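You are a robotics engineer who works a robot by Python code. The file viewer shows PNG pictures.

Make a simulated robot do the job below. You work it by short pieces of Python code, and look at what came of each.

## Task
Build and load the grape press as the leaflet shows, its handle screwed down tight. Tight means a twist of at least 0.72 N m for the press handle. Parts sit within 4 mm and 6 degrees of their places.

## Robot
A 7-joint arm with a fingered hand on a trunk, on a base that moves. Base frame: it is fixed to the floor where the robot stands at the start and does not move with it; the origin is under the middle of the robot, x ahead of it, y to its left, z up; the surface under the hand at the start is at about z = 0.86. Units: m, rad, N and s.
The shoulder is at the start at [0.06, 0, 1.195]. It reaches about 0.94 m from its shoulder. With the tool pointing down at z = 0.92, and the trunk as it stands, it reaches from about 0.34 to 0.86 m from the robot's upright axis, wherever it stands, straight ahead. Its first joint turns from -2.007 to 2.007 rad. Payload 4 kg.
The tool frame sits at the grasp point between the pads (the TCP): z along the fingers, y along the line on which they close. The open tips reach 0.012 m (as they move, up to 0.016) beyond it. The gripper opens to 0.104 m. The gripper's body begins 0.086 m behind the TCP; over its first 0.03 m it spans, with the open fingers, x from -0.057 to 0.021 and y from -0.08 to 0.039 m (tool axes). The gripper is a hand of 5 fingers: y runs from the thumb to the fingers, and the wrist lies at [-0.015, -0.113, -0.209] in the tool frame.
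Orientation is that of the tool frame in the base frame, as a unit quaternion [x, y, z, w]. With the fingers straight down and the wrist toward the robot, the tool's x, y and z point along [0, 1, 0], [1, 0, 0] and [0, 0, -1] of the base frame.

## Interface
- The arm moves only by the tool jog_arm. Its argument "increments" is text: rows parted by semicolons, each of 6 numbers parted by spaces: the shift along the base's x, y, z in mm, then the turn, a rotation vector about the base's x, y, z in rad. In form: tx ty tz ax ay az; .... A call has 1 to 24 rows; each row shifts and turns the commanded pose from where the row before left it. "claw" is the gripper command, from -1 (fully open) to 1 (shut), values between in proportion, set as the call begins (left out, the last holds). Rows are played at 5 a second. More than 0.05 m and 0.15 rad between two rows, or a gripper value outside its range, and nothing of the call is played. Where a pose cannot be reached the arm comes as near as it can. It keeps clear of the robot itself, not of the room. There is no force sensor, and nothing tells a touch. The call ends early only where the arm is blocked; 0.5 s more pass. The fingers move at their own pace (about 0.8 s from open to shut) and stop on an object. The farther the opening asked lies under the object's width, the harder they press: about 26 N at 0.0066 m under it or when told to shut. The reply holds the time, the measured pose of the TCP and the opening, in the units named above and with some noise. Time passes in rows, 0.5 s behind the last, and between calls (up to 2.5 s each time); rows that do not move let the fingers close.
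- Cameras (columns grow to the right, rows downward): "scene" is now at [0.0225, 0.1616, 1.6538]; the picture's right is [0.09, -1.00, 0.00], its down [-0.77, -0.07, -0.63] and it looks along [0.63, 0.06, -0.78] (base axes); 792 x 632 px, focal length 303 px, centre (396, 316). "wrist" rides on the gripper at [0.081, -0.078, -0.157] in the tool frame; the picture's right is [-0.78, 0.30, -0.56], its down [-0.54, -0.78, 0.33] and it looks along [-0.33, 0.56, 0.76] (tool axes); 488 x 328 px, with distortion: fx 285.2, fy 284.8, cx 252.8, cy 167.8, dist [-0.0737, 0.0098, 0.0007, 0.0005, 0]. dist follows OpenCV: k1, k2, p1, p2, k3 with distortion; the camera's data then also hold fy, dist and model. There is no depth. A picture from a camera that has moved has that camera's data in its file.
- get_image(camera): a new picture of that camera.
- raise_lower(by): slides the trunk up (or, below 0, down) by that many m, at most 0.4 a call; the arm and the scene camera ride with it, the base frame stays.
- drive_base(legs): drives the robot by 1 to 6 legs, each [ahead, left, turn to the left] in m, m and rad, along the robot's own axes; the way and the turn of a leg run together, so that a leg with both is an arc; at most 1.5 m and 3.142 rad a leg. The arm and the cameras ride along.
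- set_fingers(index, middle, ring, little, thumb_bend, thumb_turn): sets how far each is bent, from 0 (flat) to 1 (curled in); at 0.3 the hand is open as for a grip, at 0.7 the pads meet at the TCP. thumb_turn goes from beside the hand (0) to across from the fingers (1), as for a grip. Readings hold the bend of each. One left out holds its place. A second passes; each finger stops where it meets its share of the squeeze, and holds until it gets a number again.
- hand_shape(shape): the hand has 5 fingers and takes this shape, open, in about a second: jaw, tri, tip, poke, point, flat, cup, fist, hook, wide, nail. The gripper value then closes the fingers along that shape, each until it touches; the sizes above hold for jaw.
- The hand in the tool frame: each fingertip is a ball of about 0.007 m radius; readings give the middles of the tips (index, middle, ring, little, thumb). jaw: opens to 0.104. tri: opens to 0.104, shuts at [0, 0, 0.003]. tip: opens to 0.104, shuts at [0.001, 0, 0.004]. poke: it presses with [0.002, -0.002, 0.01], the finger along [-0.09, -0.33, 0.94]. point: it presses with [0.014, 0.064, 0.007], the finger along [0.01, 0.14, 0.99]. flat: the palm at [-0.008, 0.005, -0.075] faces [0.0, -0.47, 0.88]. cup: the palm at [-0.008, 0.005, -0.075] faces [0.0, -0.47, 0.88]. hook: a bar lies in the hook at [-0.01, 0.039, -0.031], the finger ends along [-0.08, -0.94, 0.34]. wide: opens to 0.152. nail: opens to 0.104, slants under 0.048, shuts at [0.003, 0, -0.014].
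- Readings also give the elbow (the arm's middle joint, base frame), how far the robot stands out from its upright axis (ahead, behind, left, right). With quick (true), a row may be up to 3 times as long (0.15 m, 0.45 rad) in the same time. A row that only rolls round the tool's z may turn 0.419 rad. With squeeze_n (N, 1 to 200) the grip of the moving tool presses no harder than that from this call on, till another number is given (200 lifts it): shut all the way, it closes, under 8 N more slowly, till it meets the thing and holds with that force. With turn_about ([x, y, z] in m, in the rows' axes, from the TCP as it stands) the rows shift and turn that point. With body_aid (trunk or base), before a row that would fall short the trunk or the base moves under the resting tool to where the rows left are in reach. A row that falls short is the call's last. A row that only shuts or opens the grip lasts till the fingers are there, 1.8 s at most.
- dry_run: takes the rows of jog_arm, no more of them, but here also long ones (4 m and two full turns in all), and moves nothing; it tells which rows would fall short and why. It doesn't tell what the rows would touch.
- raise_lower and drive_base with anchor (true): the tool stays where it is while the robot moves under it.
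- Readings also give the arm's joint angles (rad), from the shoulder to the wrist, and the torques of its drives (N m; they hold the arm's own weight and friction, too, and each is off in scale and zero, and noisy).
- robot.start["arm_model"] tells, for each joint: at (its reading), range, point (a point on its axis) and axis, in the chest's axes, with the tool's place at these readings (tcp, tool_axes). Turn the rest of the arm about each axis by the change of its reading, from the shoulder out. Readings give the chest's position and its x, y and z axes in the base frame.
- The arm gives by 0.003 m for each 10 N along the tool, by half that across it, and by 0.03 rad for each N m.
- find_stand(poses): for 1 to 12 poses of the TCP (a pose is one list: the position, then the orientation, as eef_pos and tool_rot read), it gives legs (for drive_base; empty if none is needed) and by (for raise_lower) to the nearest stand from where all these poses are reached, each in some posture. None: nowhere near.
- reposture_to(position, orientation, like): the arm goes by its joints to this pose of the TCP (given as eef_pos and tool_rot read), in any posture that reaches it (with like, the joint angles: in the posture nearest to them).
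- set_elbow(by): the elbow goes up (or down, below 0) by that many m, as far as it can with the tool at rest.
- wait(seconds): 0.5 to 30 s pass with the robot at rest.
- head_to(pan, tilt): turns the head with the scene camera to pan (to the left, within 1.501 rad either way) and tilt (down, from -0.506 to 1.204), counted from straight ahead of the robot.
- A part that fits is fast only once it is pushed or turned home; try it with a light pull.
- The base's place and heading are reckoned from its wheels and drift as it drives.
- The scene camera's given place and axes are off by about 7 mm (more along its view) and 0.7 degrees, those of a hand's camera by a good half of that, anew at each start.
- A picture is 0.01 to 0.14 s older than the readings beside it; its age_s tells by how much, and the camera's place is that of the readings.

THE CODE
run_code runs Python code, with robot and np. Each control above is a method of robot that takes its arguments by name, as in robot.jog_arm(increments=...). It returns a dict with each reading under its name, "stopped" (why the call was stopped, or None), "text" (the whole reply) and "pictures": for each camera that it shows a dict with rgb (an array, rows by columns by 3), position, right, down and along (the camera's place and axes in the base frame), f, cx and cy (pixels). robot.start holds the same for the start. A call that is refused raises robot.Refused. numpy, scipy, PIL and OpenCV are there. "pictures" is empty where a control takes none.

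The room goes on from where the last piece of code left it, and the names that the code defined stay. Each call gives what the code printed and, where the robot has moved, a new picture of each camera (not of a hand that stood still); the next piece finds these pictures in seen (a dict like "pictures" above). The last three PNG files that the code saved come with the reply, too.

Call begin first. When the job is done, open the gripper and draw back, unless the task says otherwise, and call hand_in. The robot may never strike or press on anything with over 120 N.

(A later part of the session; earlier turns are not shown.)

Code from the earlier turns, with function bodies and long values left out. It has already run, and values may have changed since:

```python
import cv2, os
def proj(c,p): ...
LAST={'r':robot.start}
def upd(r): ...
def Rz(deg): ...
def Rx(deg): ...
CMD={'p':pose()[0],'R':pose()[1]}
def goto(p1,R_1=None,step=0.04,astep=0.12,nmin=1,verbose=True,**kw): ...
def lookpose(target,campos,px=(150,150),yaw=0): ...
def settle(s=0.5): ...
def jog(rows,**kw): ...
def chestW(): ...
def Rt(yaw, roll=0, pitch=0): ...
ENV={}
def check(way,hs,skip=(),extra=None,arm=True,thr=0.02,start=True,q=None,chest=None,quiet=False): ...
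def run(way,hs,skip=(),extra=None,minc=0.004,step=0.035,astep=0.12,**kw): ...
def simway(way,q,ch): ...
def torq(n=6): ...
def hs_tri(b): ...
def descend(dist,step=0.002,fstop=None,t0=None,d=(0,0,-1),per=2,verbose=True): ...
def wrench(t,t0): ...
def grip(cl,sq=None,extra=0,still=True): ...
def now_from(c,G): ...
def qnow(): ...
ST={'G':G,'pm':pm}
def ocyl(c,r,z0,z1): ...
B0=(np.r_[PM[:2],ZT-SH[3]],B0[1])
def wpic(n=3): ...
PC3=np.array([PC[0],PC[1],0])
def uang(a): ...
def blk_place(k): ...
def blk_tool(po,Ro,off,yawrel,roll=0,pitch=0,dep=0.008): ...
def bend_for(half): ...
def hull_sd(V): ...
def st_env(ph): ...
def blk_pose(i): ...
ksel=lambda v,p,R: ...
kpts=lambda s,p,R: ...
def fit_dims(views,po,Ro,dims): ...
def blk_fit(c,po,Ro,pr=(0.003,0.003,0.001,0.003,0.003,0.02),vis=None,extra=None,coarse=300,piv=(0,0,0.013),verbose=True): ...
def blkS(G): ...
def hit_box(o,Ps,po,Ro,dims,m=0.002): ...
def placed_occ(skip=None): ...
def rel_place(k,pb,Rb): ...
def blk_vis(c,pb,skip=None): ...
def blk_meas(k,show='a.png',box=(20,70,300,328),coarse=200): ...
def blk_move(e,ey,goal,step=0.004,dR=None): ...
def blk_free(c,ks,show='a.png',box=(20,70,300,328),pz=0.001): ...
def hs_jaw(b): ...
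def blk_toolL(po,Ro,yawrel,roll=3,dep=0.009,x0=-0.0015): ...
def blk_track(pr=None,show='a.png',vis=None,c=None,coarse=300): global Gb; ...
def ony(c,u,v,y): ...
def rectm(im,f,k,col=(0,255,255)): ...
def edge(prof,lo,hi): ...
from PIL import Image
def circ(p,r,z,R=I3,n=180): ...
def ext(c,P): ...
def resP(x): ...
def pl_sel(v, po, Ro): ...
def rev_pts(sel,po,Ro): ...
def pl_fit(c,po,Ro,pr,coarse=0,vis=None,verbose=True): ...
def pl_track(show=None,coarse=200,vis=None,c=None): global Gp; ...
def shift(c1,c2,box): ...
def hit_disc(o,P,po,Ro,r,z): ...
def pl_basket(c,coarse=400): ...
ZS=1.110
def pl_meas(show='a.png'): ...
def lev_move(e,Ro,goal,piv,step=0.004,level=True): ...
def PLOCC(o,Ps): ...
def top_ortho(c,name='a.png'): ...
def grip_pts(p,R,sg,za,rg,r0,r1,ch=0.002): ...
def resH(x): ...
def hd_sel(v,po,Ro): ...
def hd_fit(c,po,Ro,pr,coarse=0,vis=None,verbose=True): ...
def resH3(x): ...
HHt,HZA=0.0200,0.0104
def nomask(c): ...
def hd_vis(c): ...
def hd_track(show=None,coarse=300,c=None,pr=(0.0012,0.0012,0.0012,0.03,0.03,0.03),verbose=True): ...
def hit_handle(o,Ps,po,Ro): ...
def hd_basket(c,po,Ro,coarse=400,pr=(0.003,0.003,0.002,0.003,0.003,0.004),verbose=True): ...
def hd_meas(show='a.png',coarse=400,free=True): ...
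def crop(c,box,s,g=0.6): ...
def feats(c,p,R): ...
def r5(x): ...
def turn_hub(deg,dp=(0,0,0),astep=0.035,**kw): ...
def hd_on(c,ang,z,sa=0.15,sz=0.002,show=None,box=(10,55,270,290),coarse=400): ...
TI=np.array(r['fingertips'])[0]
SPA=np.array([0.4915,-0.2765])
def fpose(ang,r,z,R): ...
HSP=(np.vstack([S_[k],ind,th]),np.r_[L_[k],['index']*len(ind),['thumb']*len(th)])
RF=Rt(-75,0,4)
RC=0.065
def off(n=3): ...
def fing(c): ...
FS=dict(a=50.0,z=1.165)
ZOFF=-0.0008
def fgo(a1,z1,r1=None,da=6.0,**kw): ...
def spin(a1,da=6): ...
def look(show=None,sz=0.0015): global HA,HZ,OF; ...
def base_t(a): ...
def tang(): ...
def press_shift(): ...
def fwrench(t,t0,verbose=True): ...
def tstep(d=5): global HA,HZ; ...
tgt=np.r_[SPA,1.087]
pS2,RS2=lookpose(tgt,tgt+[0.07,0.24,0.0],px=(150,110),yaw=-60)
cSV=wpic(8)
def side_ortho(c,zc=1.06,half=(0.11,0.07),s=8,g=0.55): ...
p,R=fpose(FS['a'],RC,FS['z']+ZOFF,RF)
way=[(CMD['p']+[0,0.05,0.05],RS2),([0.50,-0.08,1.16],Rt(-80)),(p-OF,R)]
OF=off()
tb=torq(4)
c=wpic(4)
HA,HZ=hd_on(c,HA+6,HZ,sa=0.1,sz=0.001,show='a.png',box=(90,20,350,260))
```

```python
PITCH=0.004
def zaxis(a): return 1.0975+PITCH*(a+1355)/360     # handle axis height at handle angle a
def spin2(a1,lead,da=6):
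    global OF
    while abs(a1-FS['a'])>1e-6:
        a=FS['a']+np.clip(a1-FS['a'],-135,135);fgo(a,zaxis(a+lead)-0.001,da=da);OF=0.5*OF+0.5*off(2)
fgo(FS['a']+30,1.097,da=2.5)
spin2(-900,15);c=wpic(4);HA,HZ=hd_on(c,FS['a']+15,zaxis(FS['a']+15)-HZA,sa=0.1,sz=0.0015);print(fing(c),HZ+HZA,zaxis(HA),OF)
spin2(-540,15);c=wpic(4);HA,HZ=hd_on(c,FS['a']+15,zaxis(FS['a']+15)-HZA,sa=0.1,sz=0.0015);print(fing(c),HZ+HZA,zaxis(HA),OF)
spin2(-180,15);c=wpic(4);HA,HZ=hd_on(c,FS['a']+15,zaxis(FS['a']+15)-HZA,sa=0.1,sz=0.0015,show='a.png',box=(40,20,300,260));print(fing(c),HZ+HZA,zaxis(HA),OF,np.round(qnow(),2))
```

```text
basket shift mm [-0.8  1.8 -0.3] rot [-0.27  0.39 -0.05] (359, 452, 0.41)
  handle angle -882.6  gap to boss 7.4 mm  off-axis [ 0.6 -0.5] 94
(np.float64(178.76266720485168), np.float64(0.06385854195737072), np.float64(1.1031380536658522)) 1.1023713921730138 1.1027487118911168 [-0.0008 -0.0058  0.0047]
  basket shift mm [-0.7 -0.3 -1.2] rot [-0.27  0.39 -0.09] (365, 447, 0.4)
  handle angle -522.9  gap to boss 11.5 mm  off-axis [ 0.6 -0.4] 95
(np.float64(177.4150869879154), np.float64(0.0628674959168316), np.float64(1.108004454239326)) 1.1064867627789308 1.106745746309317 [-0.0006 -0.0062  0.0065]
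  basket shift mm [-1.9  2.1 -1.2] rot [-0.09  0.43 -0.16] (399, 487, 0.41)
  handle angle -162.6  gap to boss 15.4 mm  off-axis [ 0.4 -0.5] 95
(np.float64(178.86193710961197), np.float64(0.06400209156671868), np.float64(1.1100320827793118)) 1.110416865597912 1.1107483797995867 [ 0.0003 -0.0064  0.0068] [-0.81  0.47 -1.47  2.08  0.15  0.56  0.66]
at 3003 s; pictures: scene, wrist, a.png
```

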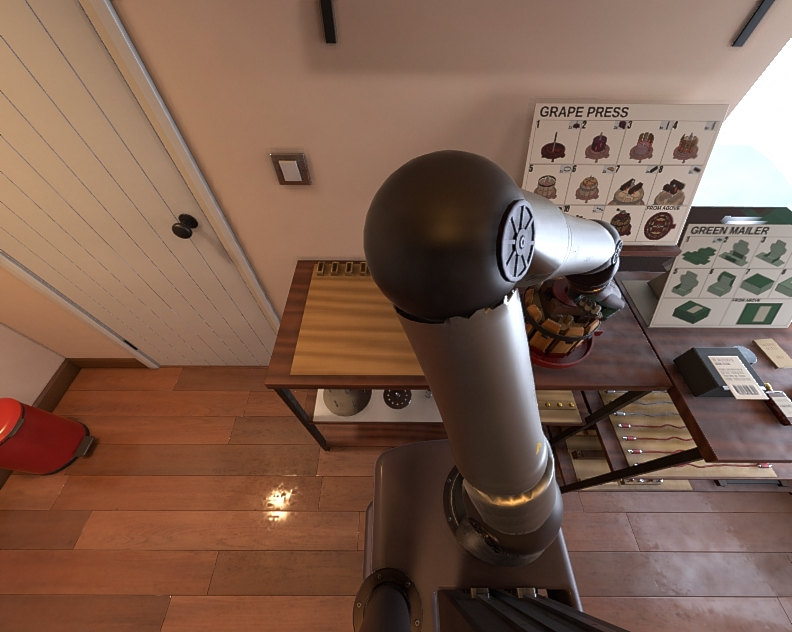

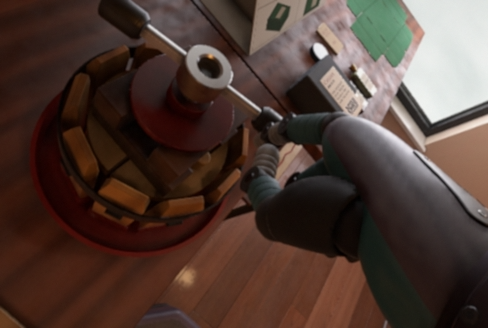

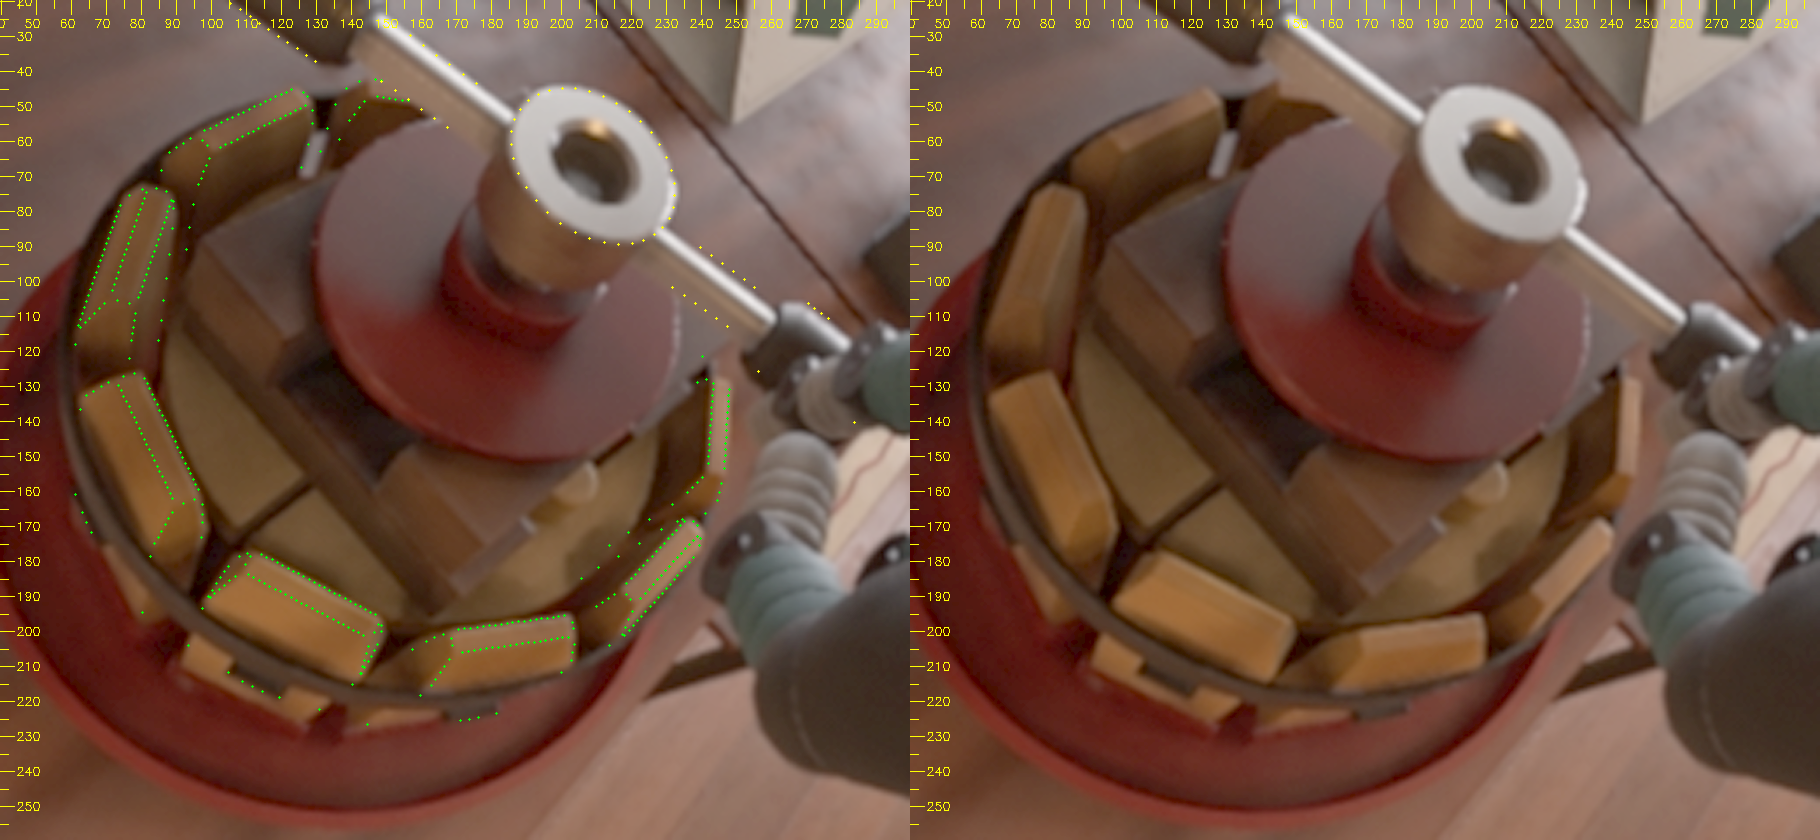

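```python
spin2(-12,15,da=5);fgo(-22,FS['z'],da=3);fgo(-22,FS['z']+0.05);settle()
ENV['hdisc']=ocyl(PC3[:2],0.081,1.085,1.125)
run([(np.r_[SPA,1.175]-OF,Rt(-103.5))],HSP,step=0.012,astep=0.06);settle()
robot.hand_shape(shape='tri');settle();grip(-0.15,sq=12);HS=hs_tri(0.47)
c=wpic(4);HA,HZ=hd_on(c,4,1.103,sa=0.1,sz=0.0015,show='a.png',box=(40,88,300,328));print(np.round(qnow(),2))
```

```text
clearance: {} ik err 0.0000 margin 0.94 minq6 0.82 q [-0.46  0.8  -1.31  1.52  0.2   1.07  1.11]
 cmd [ 0.4916 -0.2693  1.1662] err mm [ 0.5 -5.7 10.1] deg [-0.3 -0.1  0.2] w 0.0 q [-0.45  0.81 -1.35  1.5   0.23  1.08  1.06]
grip w 0.0595 [0.47, 0.47, 0.95, 0.96, 0.47, 1.0] [[7.5, 37.3, 4.1], [-9.6, 36.2, 4.0], [-24.9, -7.5, -55.1], [-35.7, -8.0, -61.5], [1.0, -37.0, 2.8]]
  basket shift mm [-0.7  1.5 -0.3] rot [-0.33  0.5  -0.25] (339, 475, 0.42)
  handle angle 2.0  gap to boss 18.9 mm  off-axis [1.3 0.4] 90
[-0.45  0.81 -1.35  1.5   0.23  1.08  1.06]
at 3024 s; pictures: scene, wrist, a.png
```

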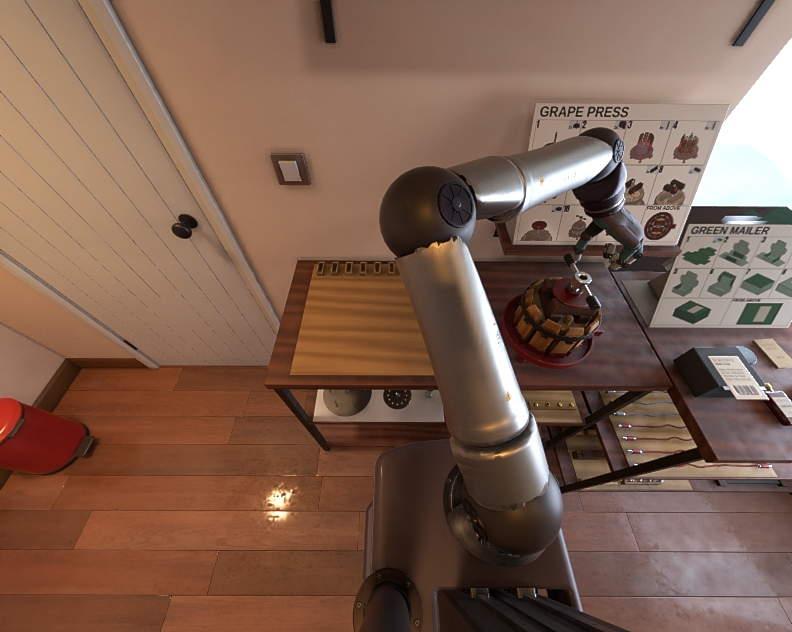

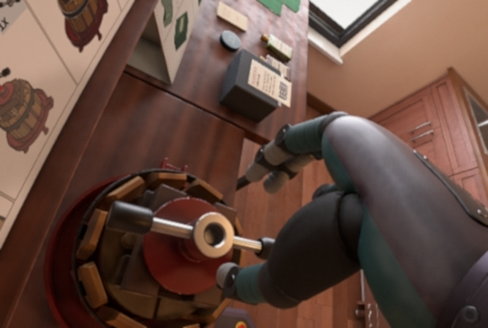

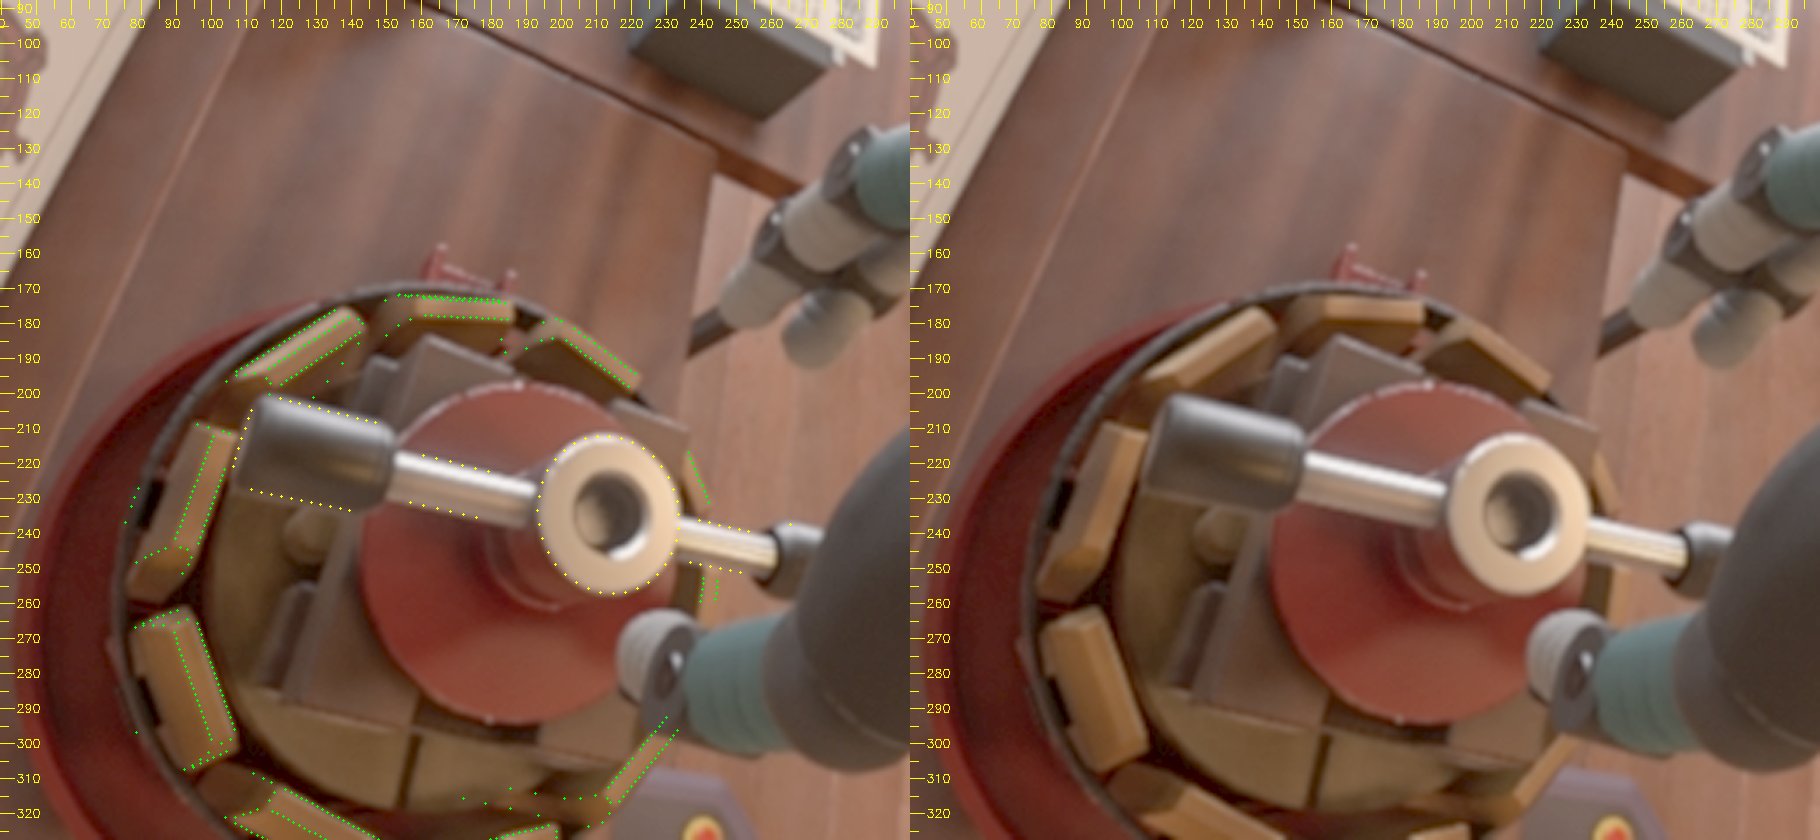

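```python
Gh=(np.array([0.0001,0.0008,0.0147]),Rz(-18.5)*Rx(180))
goto(CMD['p']+[0,0,-0.03],Rt(-106.5),step=0.006,astep=0.03,verbose=False);settle()
def pre_meas():
    c=wpic(4);pb,Rb,Ps=hd_basket(c,np.r_[ST['pb'][:2],HZ],Rz(HA));po,Ro=now_from(c,Gh);e=po-(pb+[0,0,ZS-B0[0][2]]);print(np.round(e*1000,1),np.round(np.degrees(Ro.apply([0,0,1])[:2]),1));return e,Ro
e,Ro=pre_meas();lev_move(e,Ro,[0.0002,0.0002,-0.0072],Gh[0],step=0.004)
e,Ro=pre_meas()
if np.linalg.norm(e-[0.0002,0.0002,-0.0072])>0.0012: lev_move(e,Ro,[0.0002,0.0002,-0.0072],Gh[0],step=0.001,level=False);e,Ro=pre_meas()
t1=torq(4)
grip(0.15,sq=12);grip(0.55,sq=12)
print(np.round(wrench(torq(4),t1),1))
e,Ro=hd_meas()
```

```text
basket shift mm [-0.5  2.9  1. ] rot [-0.39  0.52 -0.27] (335, 500, 0.44)
[ 2.  -0.2 22. ] [-0.4  0.6]
  basket shift mm [-1.1  3.7 -0.6] rot [-0.3   0.53 -0.15] (304, 496, 0.46)
[ 0.1 -0.5 -6.9] [ 0.3 -0.5]
grip w 0.0441 [0.53, 0.53, 0.95, 0.96, 0.53, 1.0] [[8.3, 28.2, 4.2], [-8.7, 29.4, 3.4], [-24.9, -6.8, -56.0], [-35.7, -8.0, -61.5], [-0.4, -30.0, 2.5]]
grip w 0.0285 [0.59, 0.6, 1.0, 1.0, 0.59, 1.0] [[8.4, 21.0, 4.2], [-9.1, 19.3, 2.7], [-25.5, -5.8, -64.8], [-35.6, -7.3, -70.2], [0.3, -23.2, 2.9]]
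[1.9 1.7 0.1]
  basket shift mm [-1.1  3.6 -0.8] rot [-0.31  0.6  -0.13] (322, 520, 0.45)
  hub-tip mm [-0.3 -0.2 -7.2] lean [ 0.3 -0.5] | free [ 1.9  1.2 -5.6] [ 0.3 -1.6] slip -0.5
at 3037 s; pictures: scene, wrist, a.png
```

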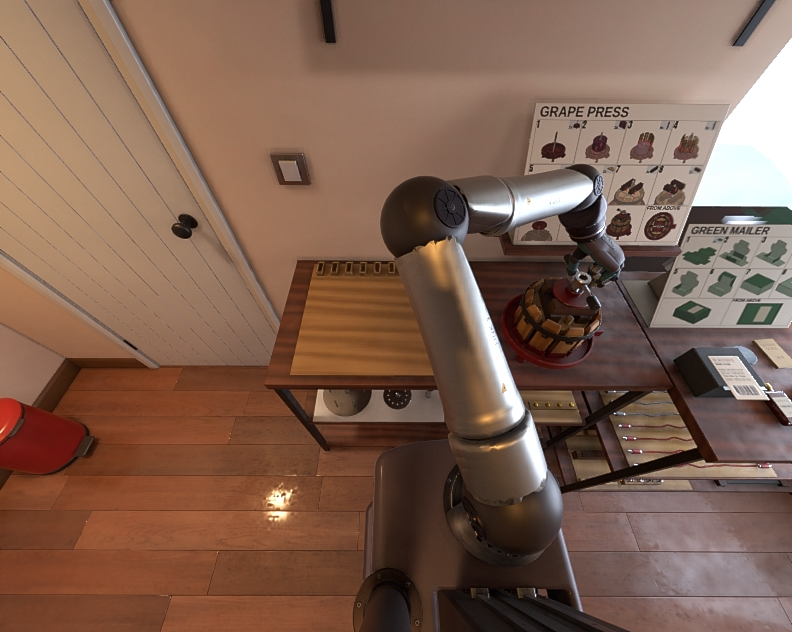

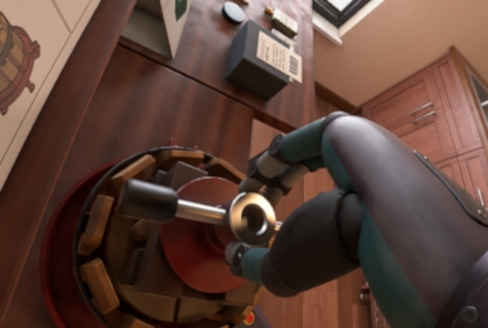

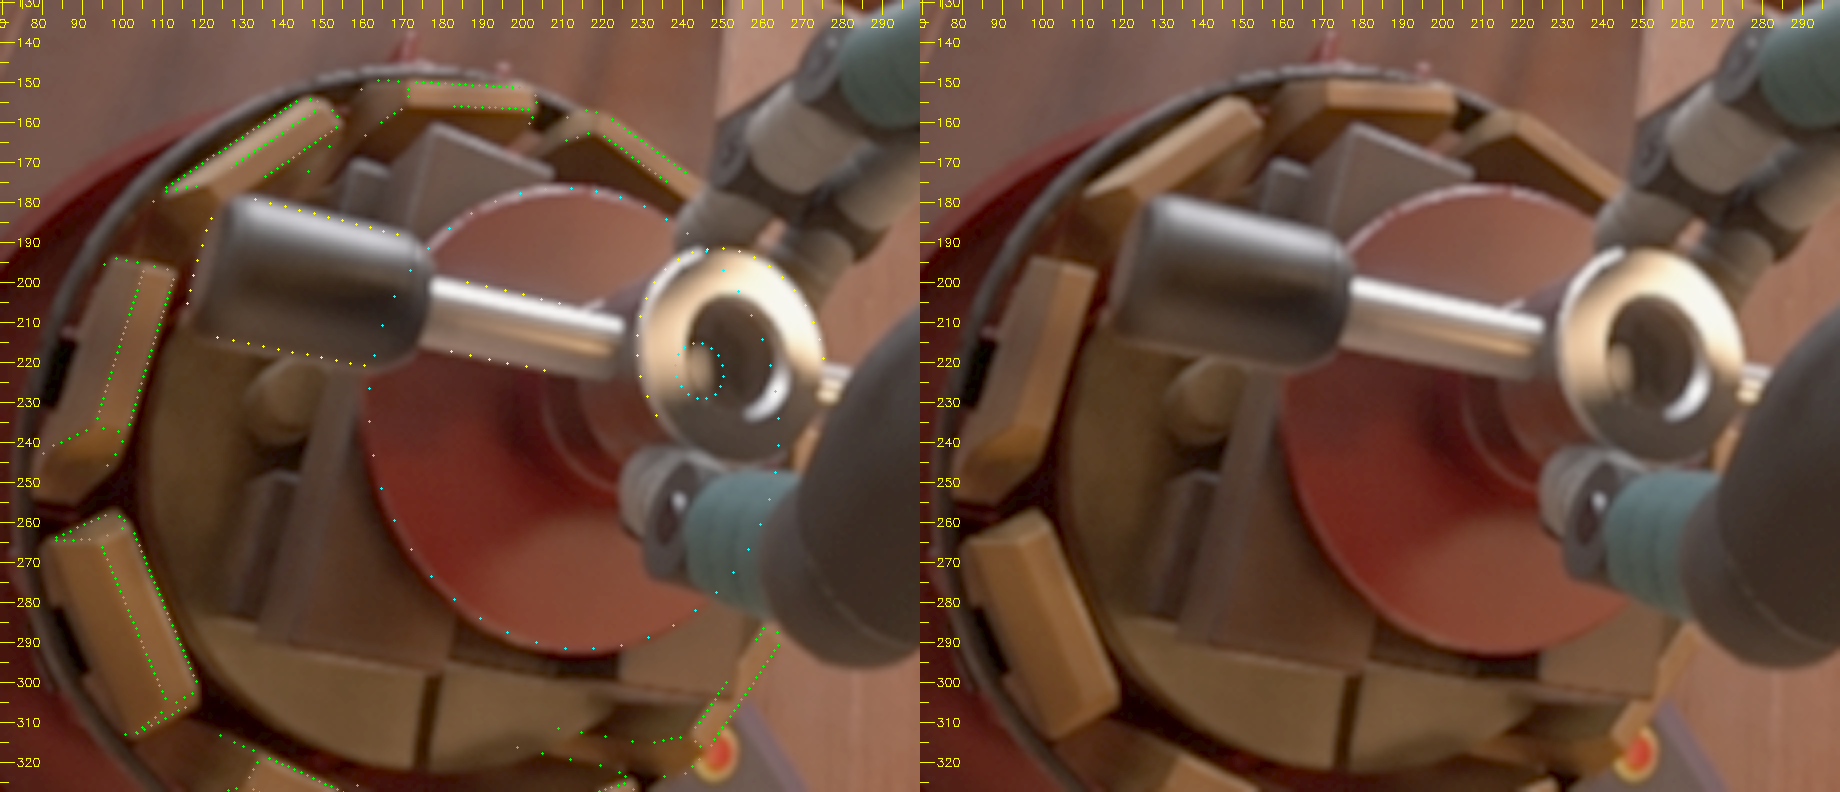

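```python
def hang():
    x=ST['Rf'].apply([1,0,0]);return np.degrees(np.arctan2(x[1],x[0]))
goal=np.array([0.0005,0.0003,-0.0068])
for k in range(7):
    goal[2]+=0.00025
    d=np.clip((goal-e)*0.6,-0.001,0.001)
    turn_hub(20.2,dp=d,astep=0.04);settle();e,Ro=hd_meas(None if k<6 else 'a.png',coarse=300);print('   handle %.1f'%hang(),np.round(qnow(),2))
```

```text
basket shift mm [-1.1  2.3 -0.9] rot [-0.36  0.66 -0.37] (319, 500, 0.51)
  hub-tip mm [ 0.   0.3 -6.5] lean [ 0.3 -0.3] | free [ 0.7  1.2 -6.4] [-2.4 -0.5] slip -3.8
   handle 18.5 [-0.44  0.75 -1.22  1.7   0.26  0.74  0.83]
  basket shift mm [-0.8  2.1  0.6] rot [-0.29  0.55 -0.23] (328, 504, 0.45)
  hub-tip mm [ 0.1  0.2 -6.8] lean [ 0.3 -0. ] | free [ 0.9  2.5 -4.7] [-2.2  0.8] slip -4.8
   handle 37.5 [-0.35  0.56 -1.07  1.79  0.22  0.51  0.48]
  basket shift mm [-1.2  2.3  1.4] rot [ 0.03  0.4  -0.12] (354, 540, 0.41)
  hub-tip mm [ 0.1  0.6 -6.7] lean [0.3 0.2] | free [ 0.   0.6 -7. ] [1.9 0.6] slip -3.8
   handle 58.7 [-0.06  0.39 -0.74  1.84  0.28  0.39  0.02]
  basket shift mm [-0.1  2.2  1. ] rot [ 0.04  0.52 -0.09] (331, 496, 0.4)
  hub-tip mm [-0.  -0.  -6.6] lean [0.4 0.3] | free [-0.5  1.8 -5.4] [ 2.  -0.1] slip -5.0
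   handle 77.9 [ 0.38  0.33 -0.31  1.82  0.55  0.42 -0.64]
  basket shift mm [1.2 1.1 0.7] rot [-0.18  0.21 -0.19] (309, 507, 0.43)
  hub-tip mm [ 0.1  0.  -6.2] lean [0.3 0.4] | free [ 0.1  0.  -7.5] [0.8 1.8] slip -6.2
   handle 97.0 [ 0.64  0.37 -0.1   1.75  0.74  0.61 -1.17]
  basket shift mm [0.8 1.9 1.7] rot [-0.21 -0.2  -0.22] (316, 495, 0.42)
  hub-tip mm [-0.8  0.7 -5. ] lean [0.2 0.4] | free [-1.4  2.4 -4.8] [ 0.4 -1.4] slip -2.9
   handle 120.0 [ 0.76  0.44 -0.02  1.64  0.76  0.86 -1.49]
  basket shift mm [1.7 2.  0. ] rot [-0.03 -0.15 -0.03] (285, 488, 0.48)
  hub-tip mm [-0.4  0.2 -3.9] lean [0.2 0.3] | free [ 0.8  0.2 -6.4] [-1.2  1.5] slip -3.0
   handle 140.3 [ 0.82  0.54  0.04  1.48  0.7   1.11 -1.72]
at 3057 s; pictures: scene, wrist, a.png
```

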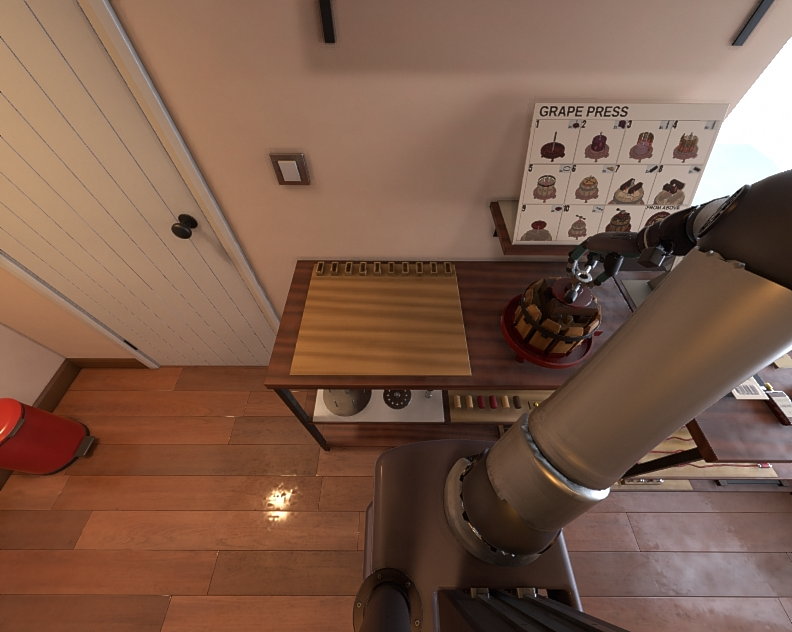

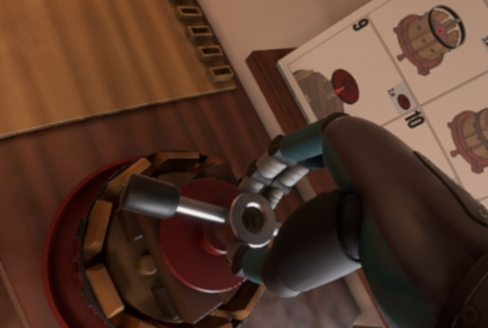

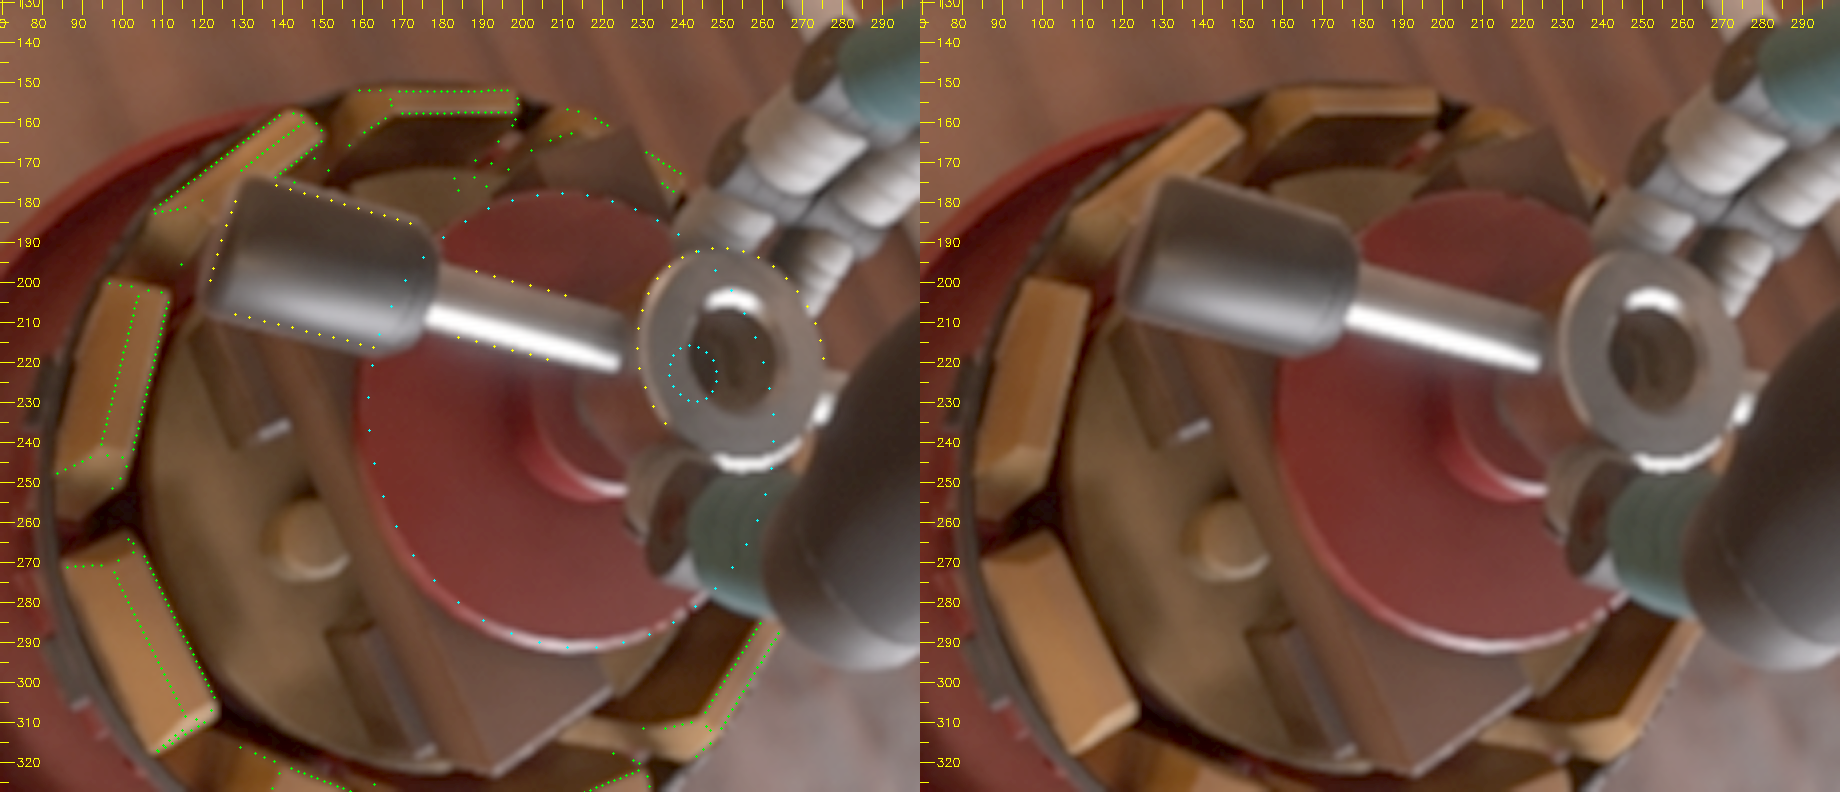

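```python
t1=torq(4)
for i in range(12):
    jog([[0,0,1,0,0,0]]);F=wrench(torq(2),t1);print(i+1,np.round(F,1))
    if F[2]<-4: break
e,Ro=hd_meas();print(hang())
```

```text
1 [-1.5  1.3  0.4]
2 [-1.9 -0.6  0.1]
3 [-1.3  0.2  0.1]
4 [-1.7  0.8 -0. ]
5 [-2.  -0.6  0.3]
6 [-2.1 -0.6  0.3]
7 [-2.1 -0.6  0.3]
8 [-2.1 -0.5  0.5]
9 [-2.1 -0.6  0.4]
10 [-2.2 -0.5  0.1]
11 [-2.1 -0.7  0.3]
12 [-2.2 -0.6  0.5]
  basket shift mm [ 1.   1.5 -0.3] rot [ 0.07 -0.31 -0.23] (319, 494, 0.45)
  hub-tip mm [-0.9 -0.1  7.7] lean [0.2 0.3] | free [ 0.3 -0.7  5.2] [-0.9  1.1] slip -4.0
139.12958122266792
at 3076 s; pictures: scene, wrist, a.png
```

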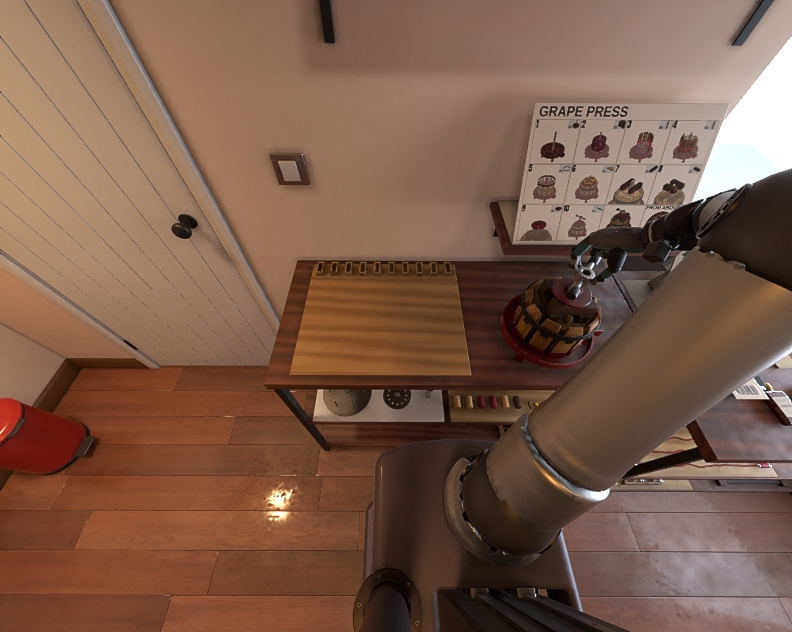

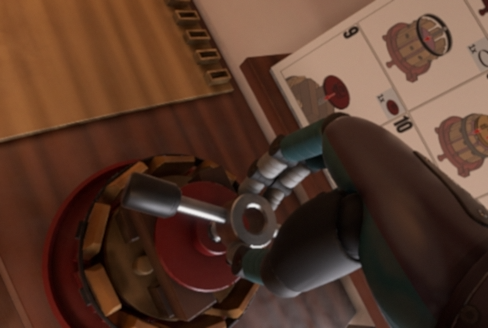

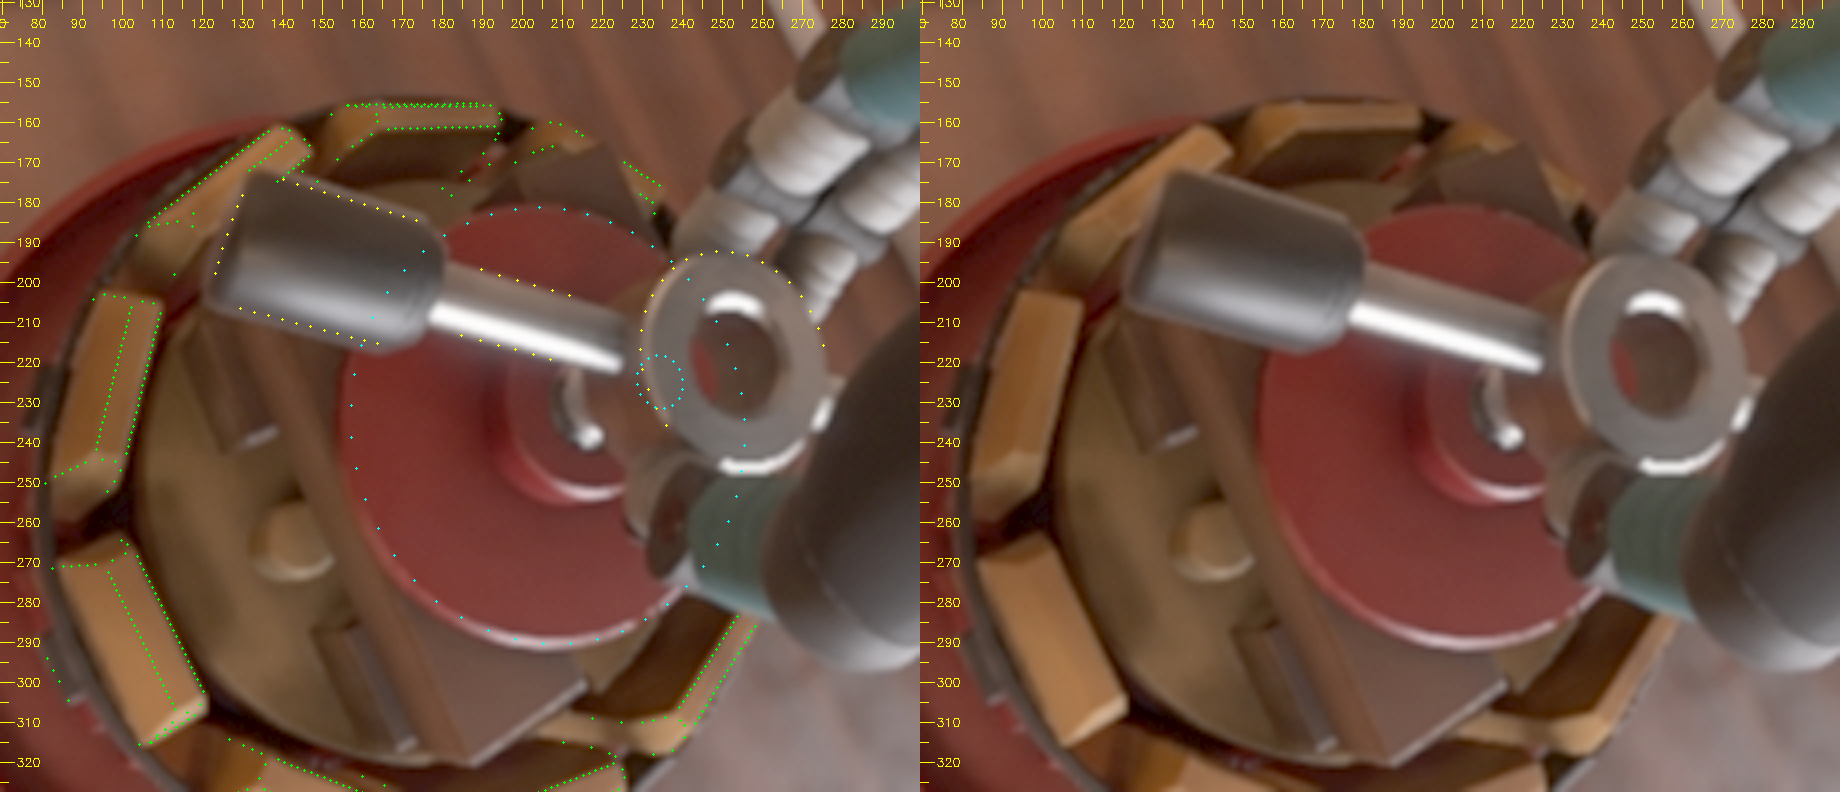

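```python
Gh=(np.array([0.0001,0.0005,0.0158]),Rz(-18.5+4.0)*Rx(180))
turn_hub(3.6,dp=[0.0004,0.0004,-0.002],astep=0.02);settle();e,Ro=hd_meas(None);print(hang())
lev_move(e,Ro,[0.0,0.0004,0.002],Gh[0],step=0.002,level=False);e,Ro=hd_meas(None);print(hang())
t0=torq(4)
descend(0.016,0.001,2.5,t0,per=1)
print(np.round(wrench(torq(3),t0),1))
e,Ro=hd_meas();print(hang())
```

```text
basket shift mm [0.7 2.9 0.8] rot [ 0.05 -0.16 -0.18] (287, 478, 0.46)
  hub-tip mm [-0.3 -0.2  3.9] lean [0.3 0.2] | free [ 1.4 -0.3  2.2] [-1.1  0.7] slip 0.1
143.2132466294639
  basket shift mm [0.8 1.5 1.5] rot [ 0.03 -0.32 -0.24] (274, 478, 0.46)
  hub-tip mm [-0.3  0.4  2.4] lean [0.1 0.2] | free [1.4 0.2 0.8] [-1.2  0.7] slip 0.1
143.12933175334788
descent (mm,F,dz): [(1.0, 0.6, np.float64(11.2)), (2.0, 0.6, np.float64(12.0)), (3.0, 0.3, np.float64(10.7)), (4.0, 0.1, np.float64(10.4)), (5.0, 0.4, np.float64(11.3)), (6.0, 0.2, np.float64(11.2)), (7.0, -0.0, np.float64(11.1)), (8.0, 0.3, np.float64(11.9)), (9.0, -0.5, np.float64(9.6)), (10.0, 2.8, np.float64(10.4))]
[ 2.9 -0.9  2.4]
  basket shift mm [ 1.6  3.  -0.1] rot [-0.12 -0.1  -0.16] (271, 481, 0.48)
  hub-tip mm [-0.1  1.  -6.6] lean [0.2 0.4] | free [ 1.1  1.  -7.6] [-1.3  1.1] slip -0.2
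142.9338602087601
at 3088 s; pictures: scene, wrist, a.png
```

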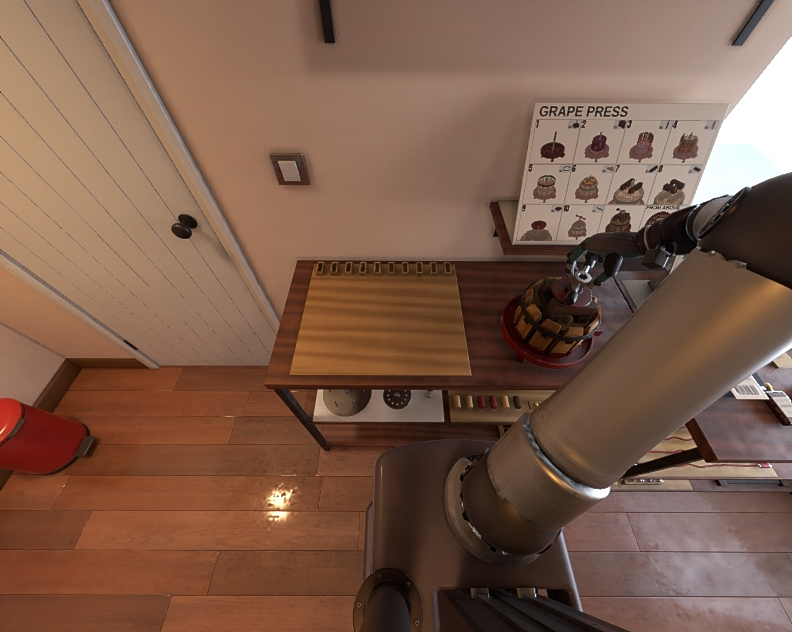

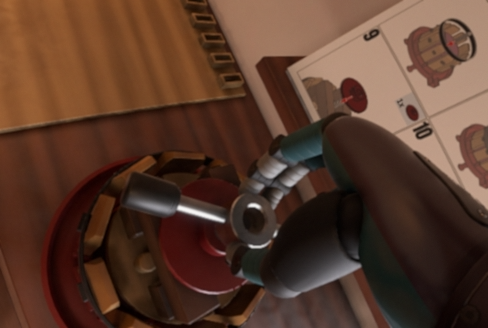

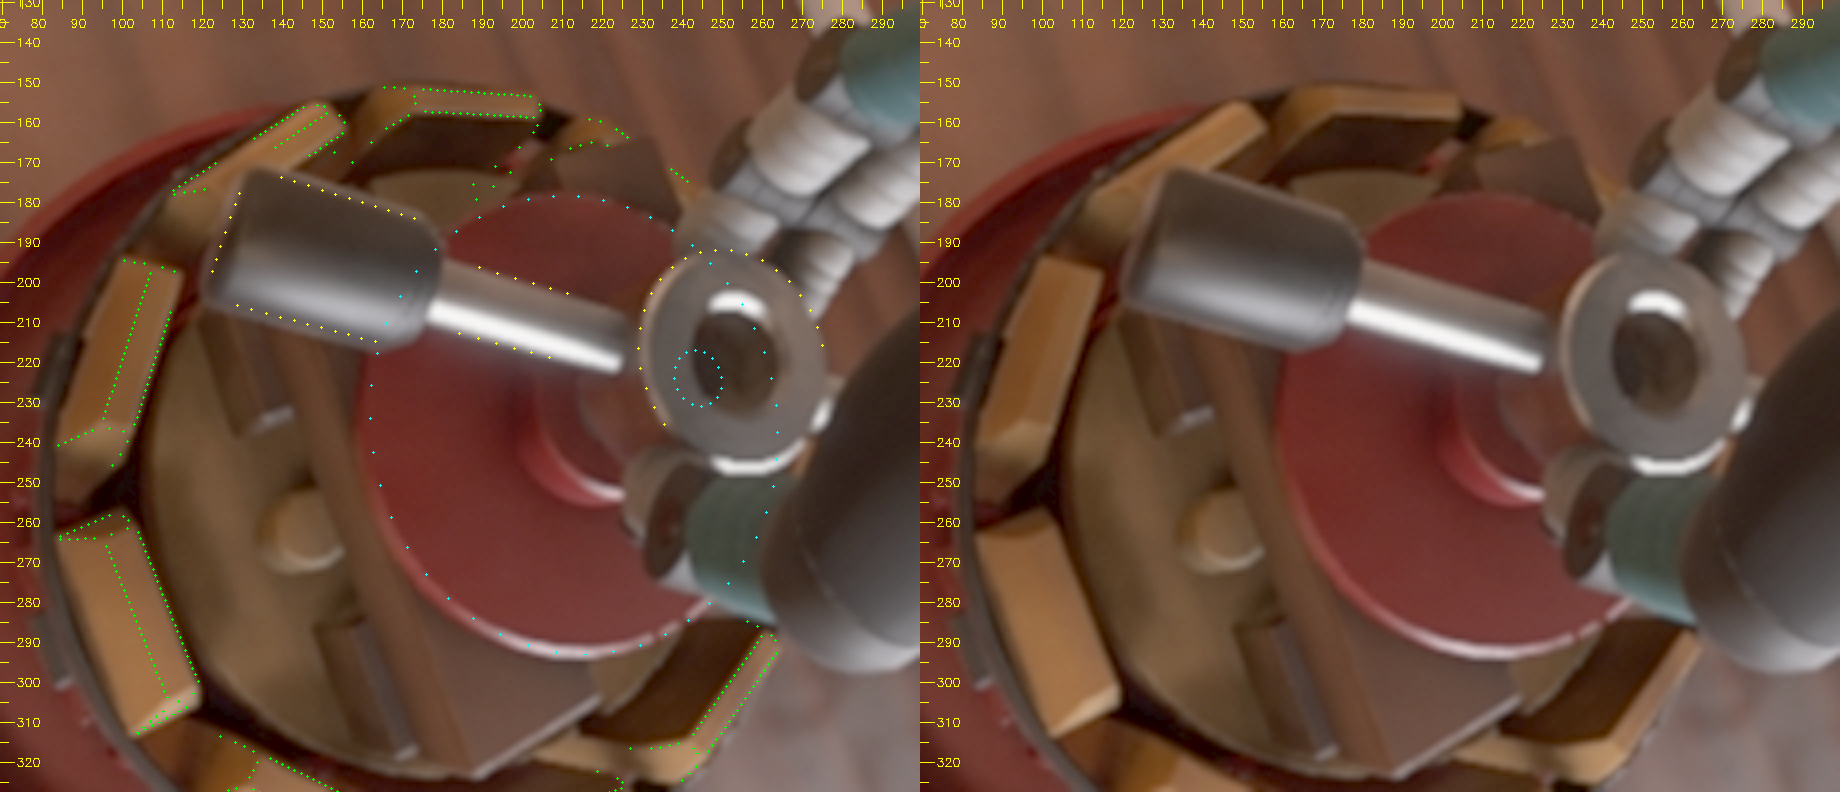

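```python
jog([[0.5,-0.2,-0.6,0,0,0]]*2);settle();print(np.round(wrench(torq(3),t0),1))
e,Ro=hd_meas(None);print(hang())
goal=np.array([0.0004,0.0004,e[2]-0.0002])
for k in range(7):
    goal[2]-=0.00024
    d=np.clip((goal-e)*0.6,-0.001,0.001)
    turn_hub(-21,dp=d,astep=0.04);settle();e,Ro=hd_meas(None if k<6 else 'a.png',coarse=300);print('   handle %.1f'%hang(),np.round(qnow(),2))
```

```text
[-1.7  1.3  5.3]
  basket shift mm [ 1.7  2.9 -0.2] rot [-0.14 -0.22 -0.14] (282, 490, 0.49)
  hub-tip mm [-0.   0.7 -7. ] lean [0.2 0.4] | free [ 1.   1.  -7.8] [-1.1  1. ] slip -0.2
142.96612607520743
  basket shift mm [-0.8  1.6  0.3] rot [-0.11 -0.25 -0.3 ] (295, 485, 0.44)
  hub-tip mm [ 0.2  0.7 -7. ] lean [0.5 0.4] | free [ 0.9 -0.1 -8.1] [0. 2.] slip 3.3
   handle 125.5 [ 0.78  0.46 -0.    1.61  0.74  0.89 -1.52]
  basket shift mm [1.3 2.3 1.6] rot [-0.11  0.17 -0.11] (294, 484, 0.43)
  hub-tip mm [ 0.9  0.6 -8.3] lean [0.4 0. ] | free [-0.8  1.4 -6.4] [1.  0.5] slip 2.7
   handle 104.1 [ 0.67  0.38 -0.08  1.73  0.74  0.64 -1.2 ]
  basket shift mm [0.2 0.9 1. ] rot [-0.23  0.39 -0.17] (335, 498, 0.4)
  hub-tip mm [ 1.1  0.9 -7.5] lean [0.5 0.1] | free [ 0.5  2.7 -5.5] [-0.6 -1. ] slip 4.7
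   handle 84.7 [ 0.42  0.33 -0.27  1.81  0.55  0.43 -0.66]
  basket shift mm [-0.7  1.5  1.4] rot [ 0.04  0.41 -0.19] (339, 527, 0.41)
  hub-tip mm [ 1.2  0.5 -7.8] lean [ 0.6 -0.1] | free [-0.2  2.3 -5.3] [ 1.9 -0.4] slip 3.1
   handle 62.3 [-0.01  0.38 -0.68  1.83  0.26  0.39  0.02]
  basket shift mm [-1.1  2.7  0.7] rot [-0.19  0.51 -0.2 ] (313, 478, 0.43)
  hub-tip mm [ 1.3  0.3 -7.9] lean [ 0.3 -0.3] | free [ 0.3  2.4 -5.4] [ 1.3 -0.4] slip 2.6
   handle 40.9 [-0.35  0.56 -1.05  1.78  0.22  0.52  0.49]
  basket shift mm [-0.8  3.5 -0.7] rot [-0.51  0.65 -0.27] (296, 458, 0.49)
  hub-tip mm [ 1.1  0.4 -7.3] lean [ 0.4 -0.3] | free [ 1.3  2.1 -5.3] [ 0.9 -1.4] slip 2.8
   handle 20.1 [-0.44  0.76 -1.22  1.68  0.25  0.76  0.86]
  basket shift mm [-1.1  2.3  0.5] rot [-0.48  0.29 -0.02] (295, 495, 0.48)
  hub-tip mm [ 0.9 -0.2 -8.5] lean [ 0. -0.] | free [ 1.8  0.9 -6. ] [-0.8  1.8] slip 2.8
   handle -1.1 [-0.42  0.91 -1.28  1.54  0.29  1.03  1.17]
at 3111 s; pictures: scene, wrist, a.png
```

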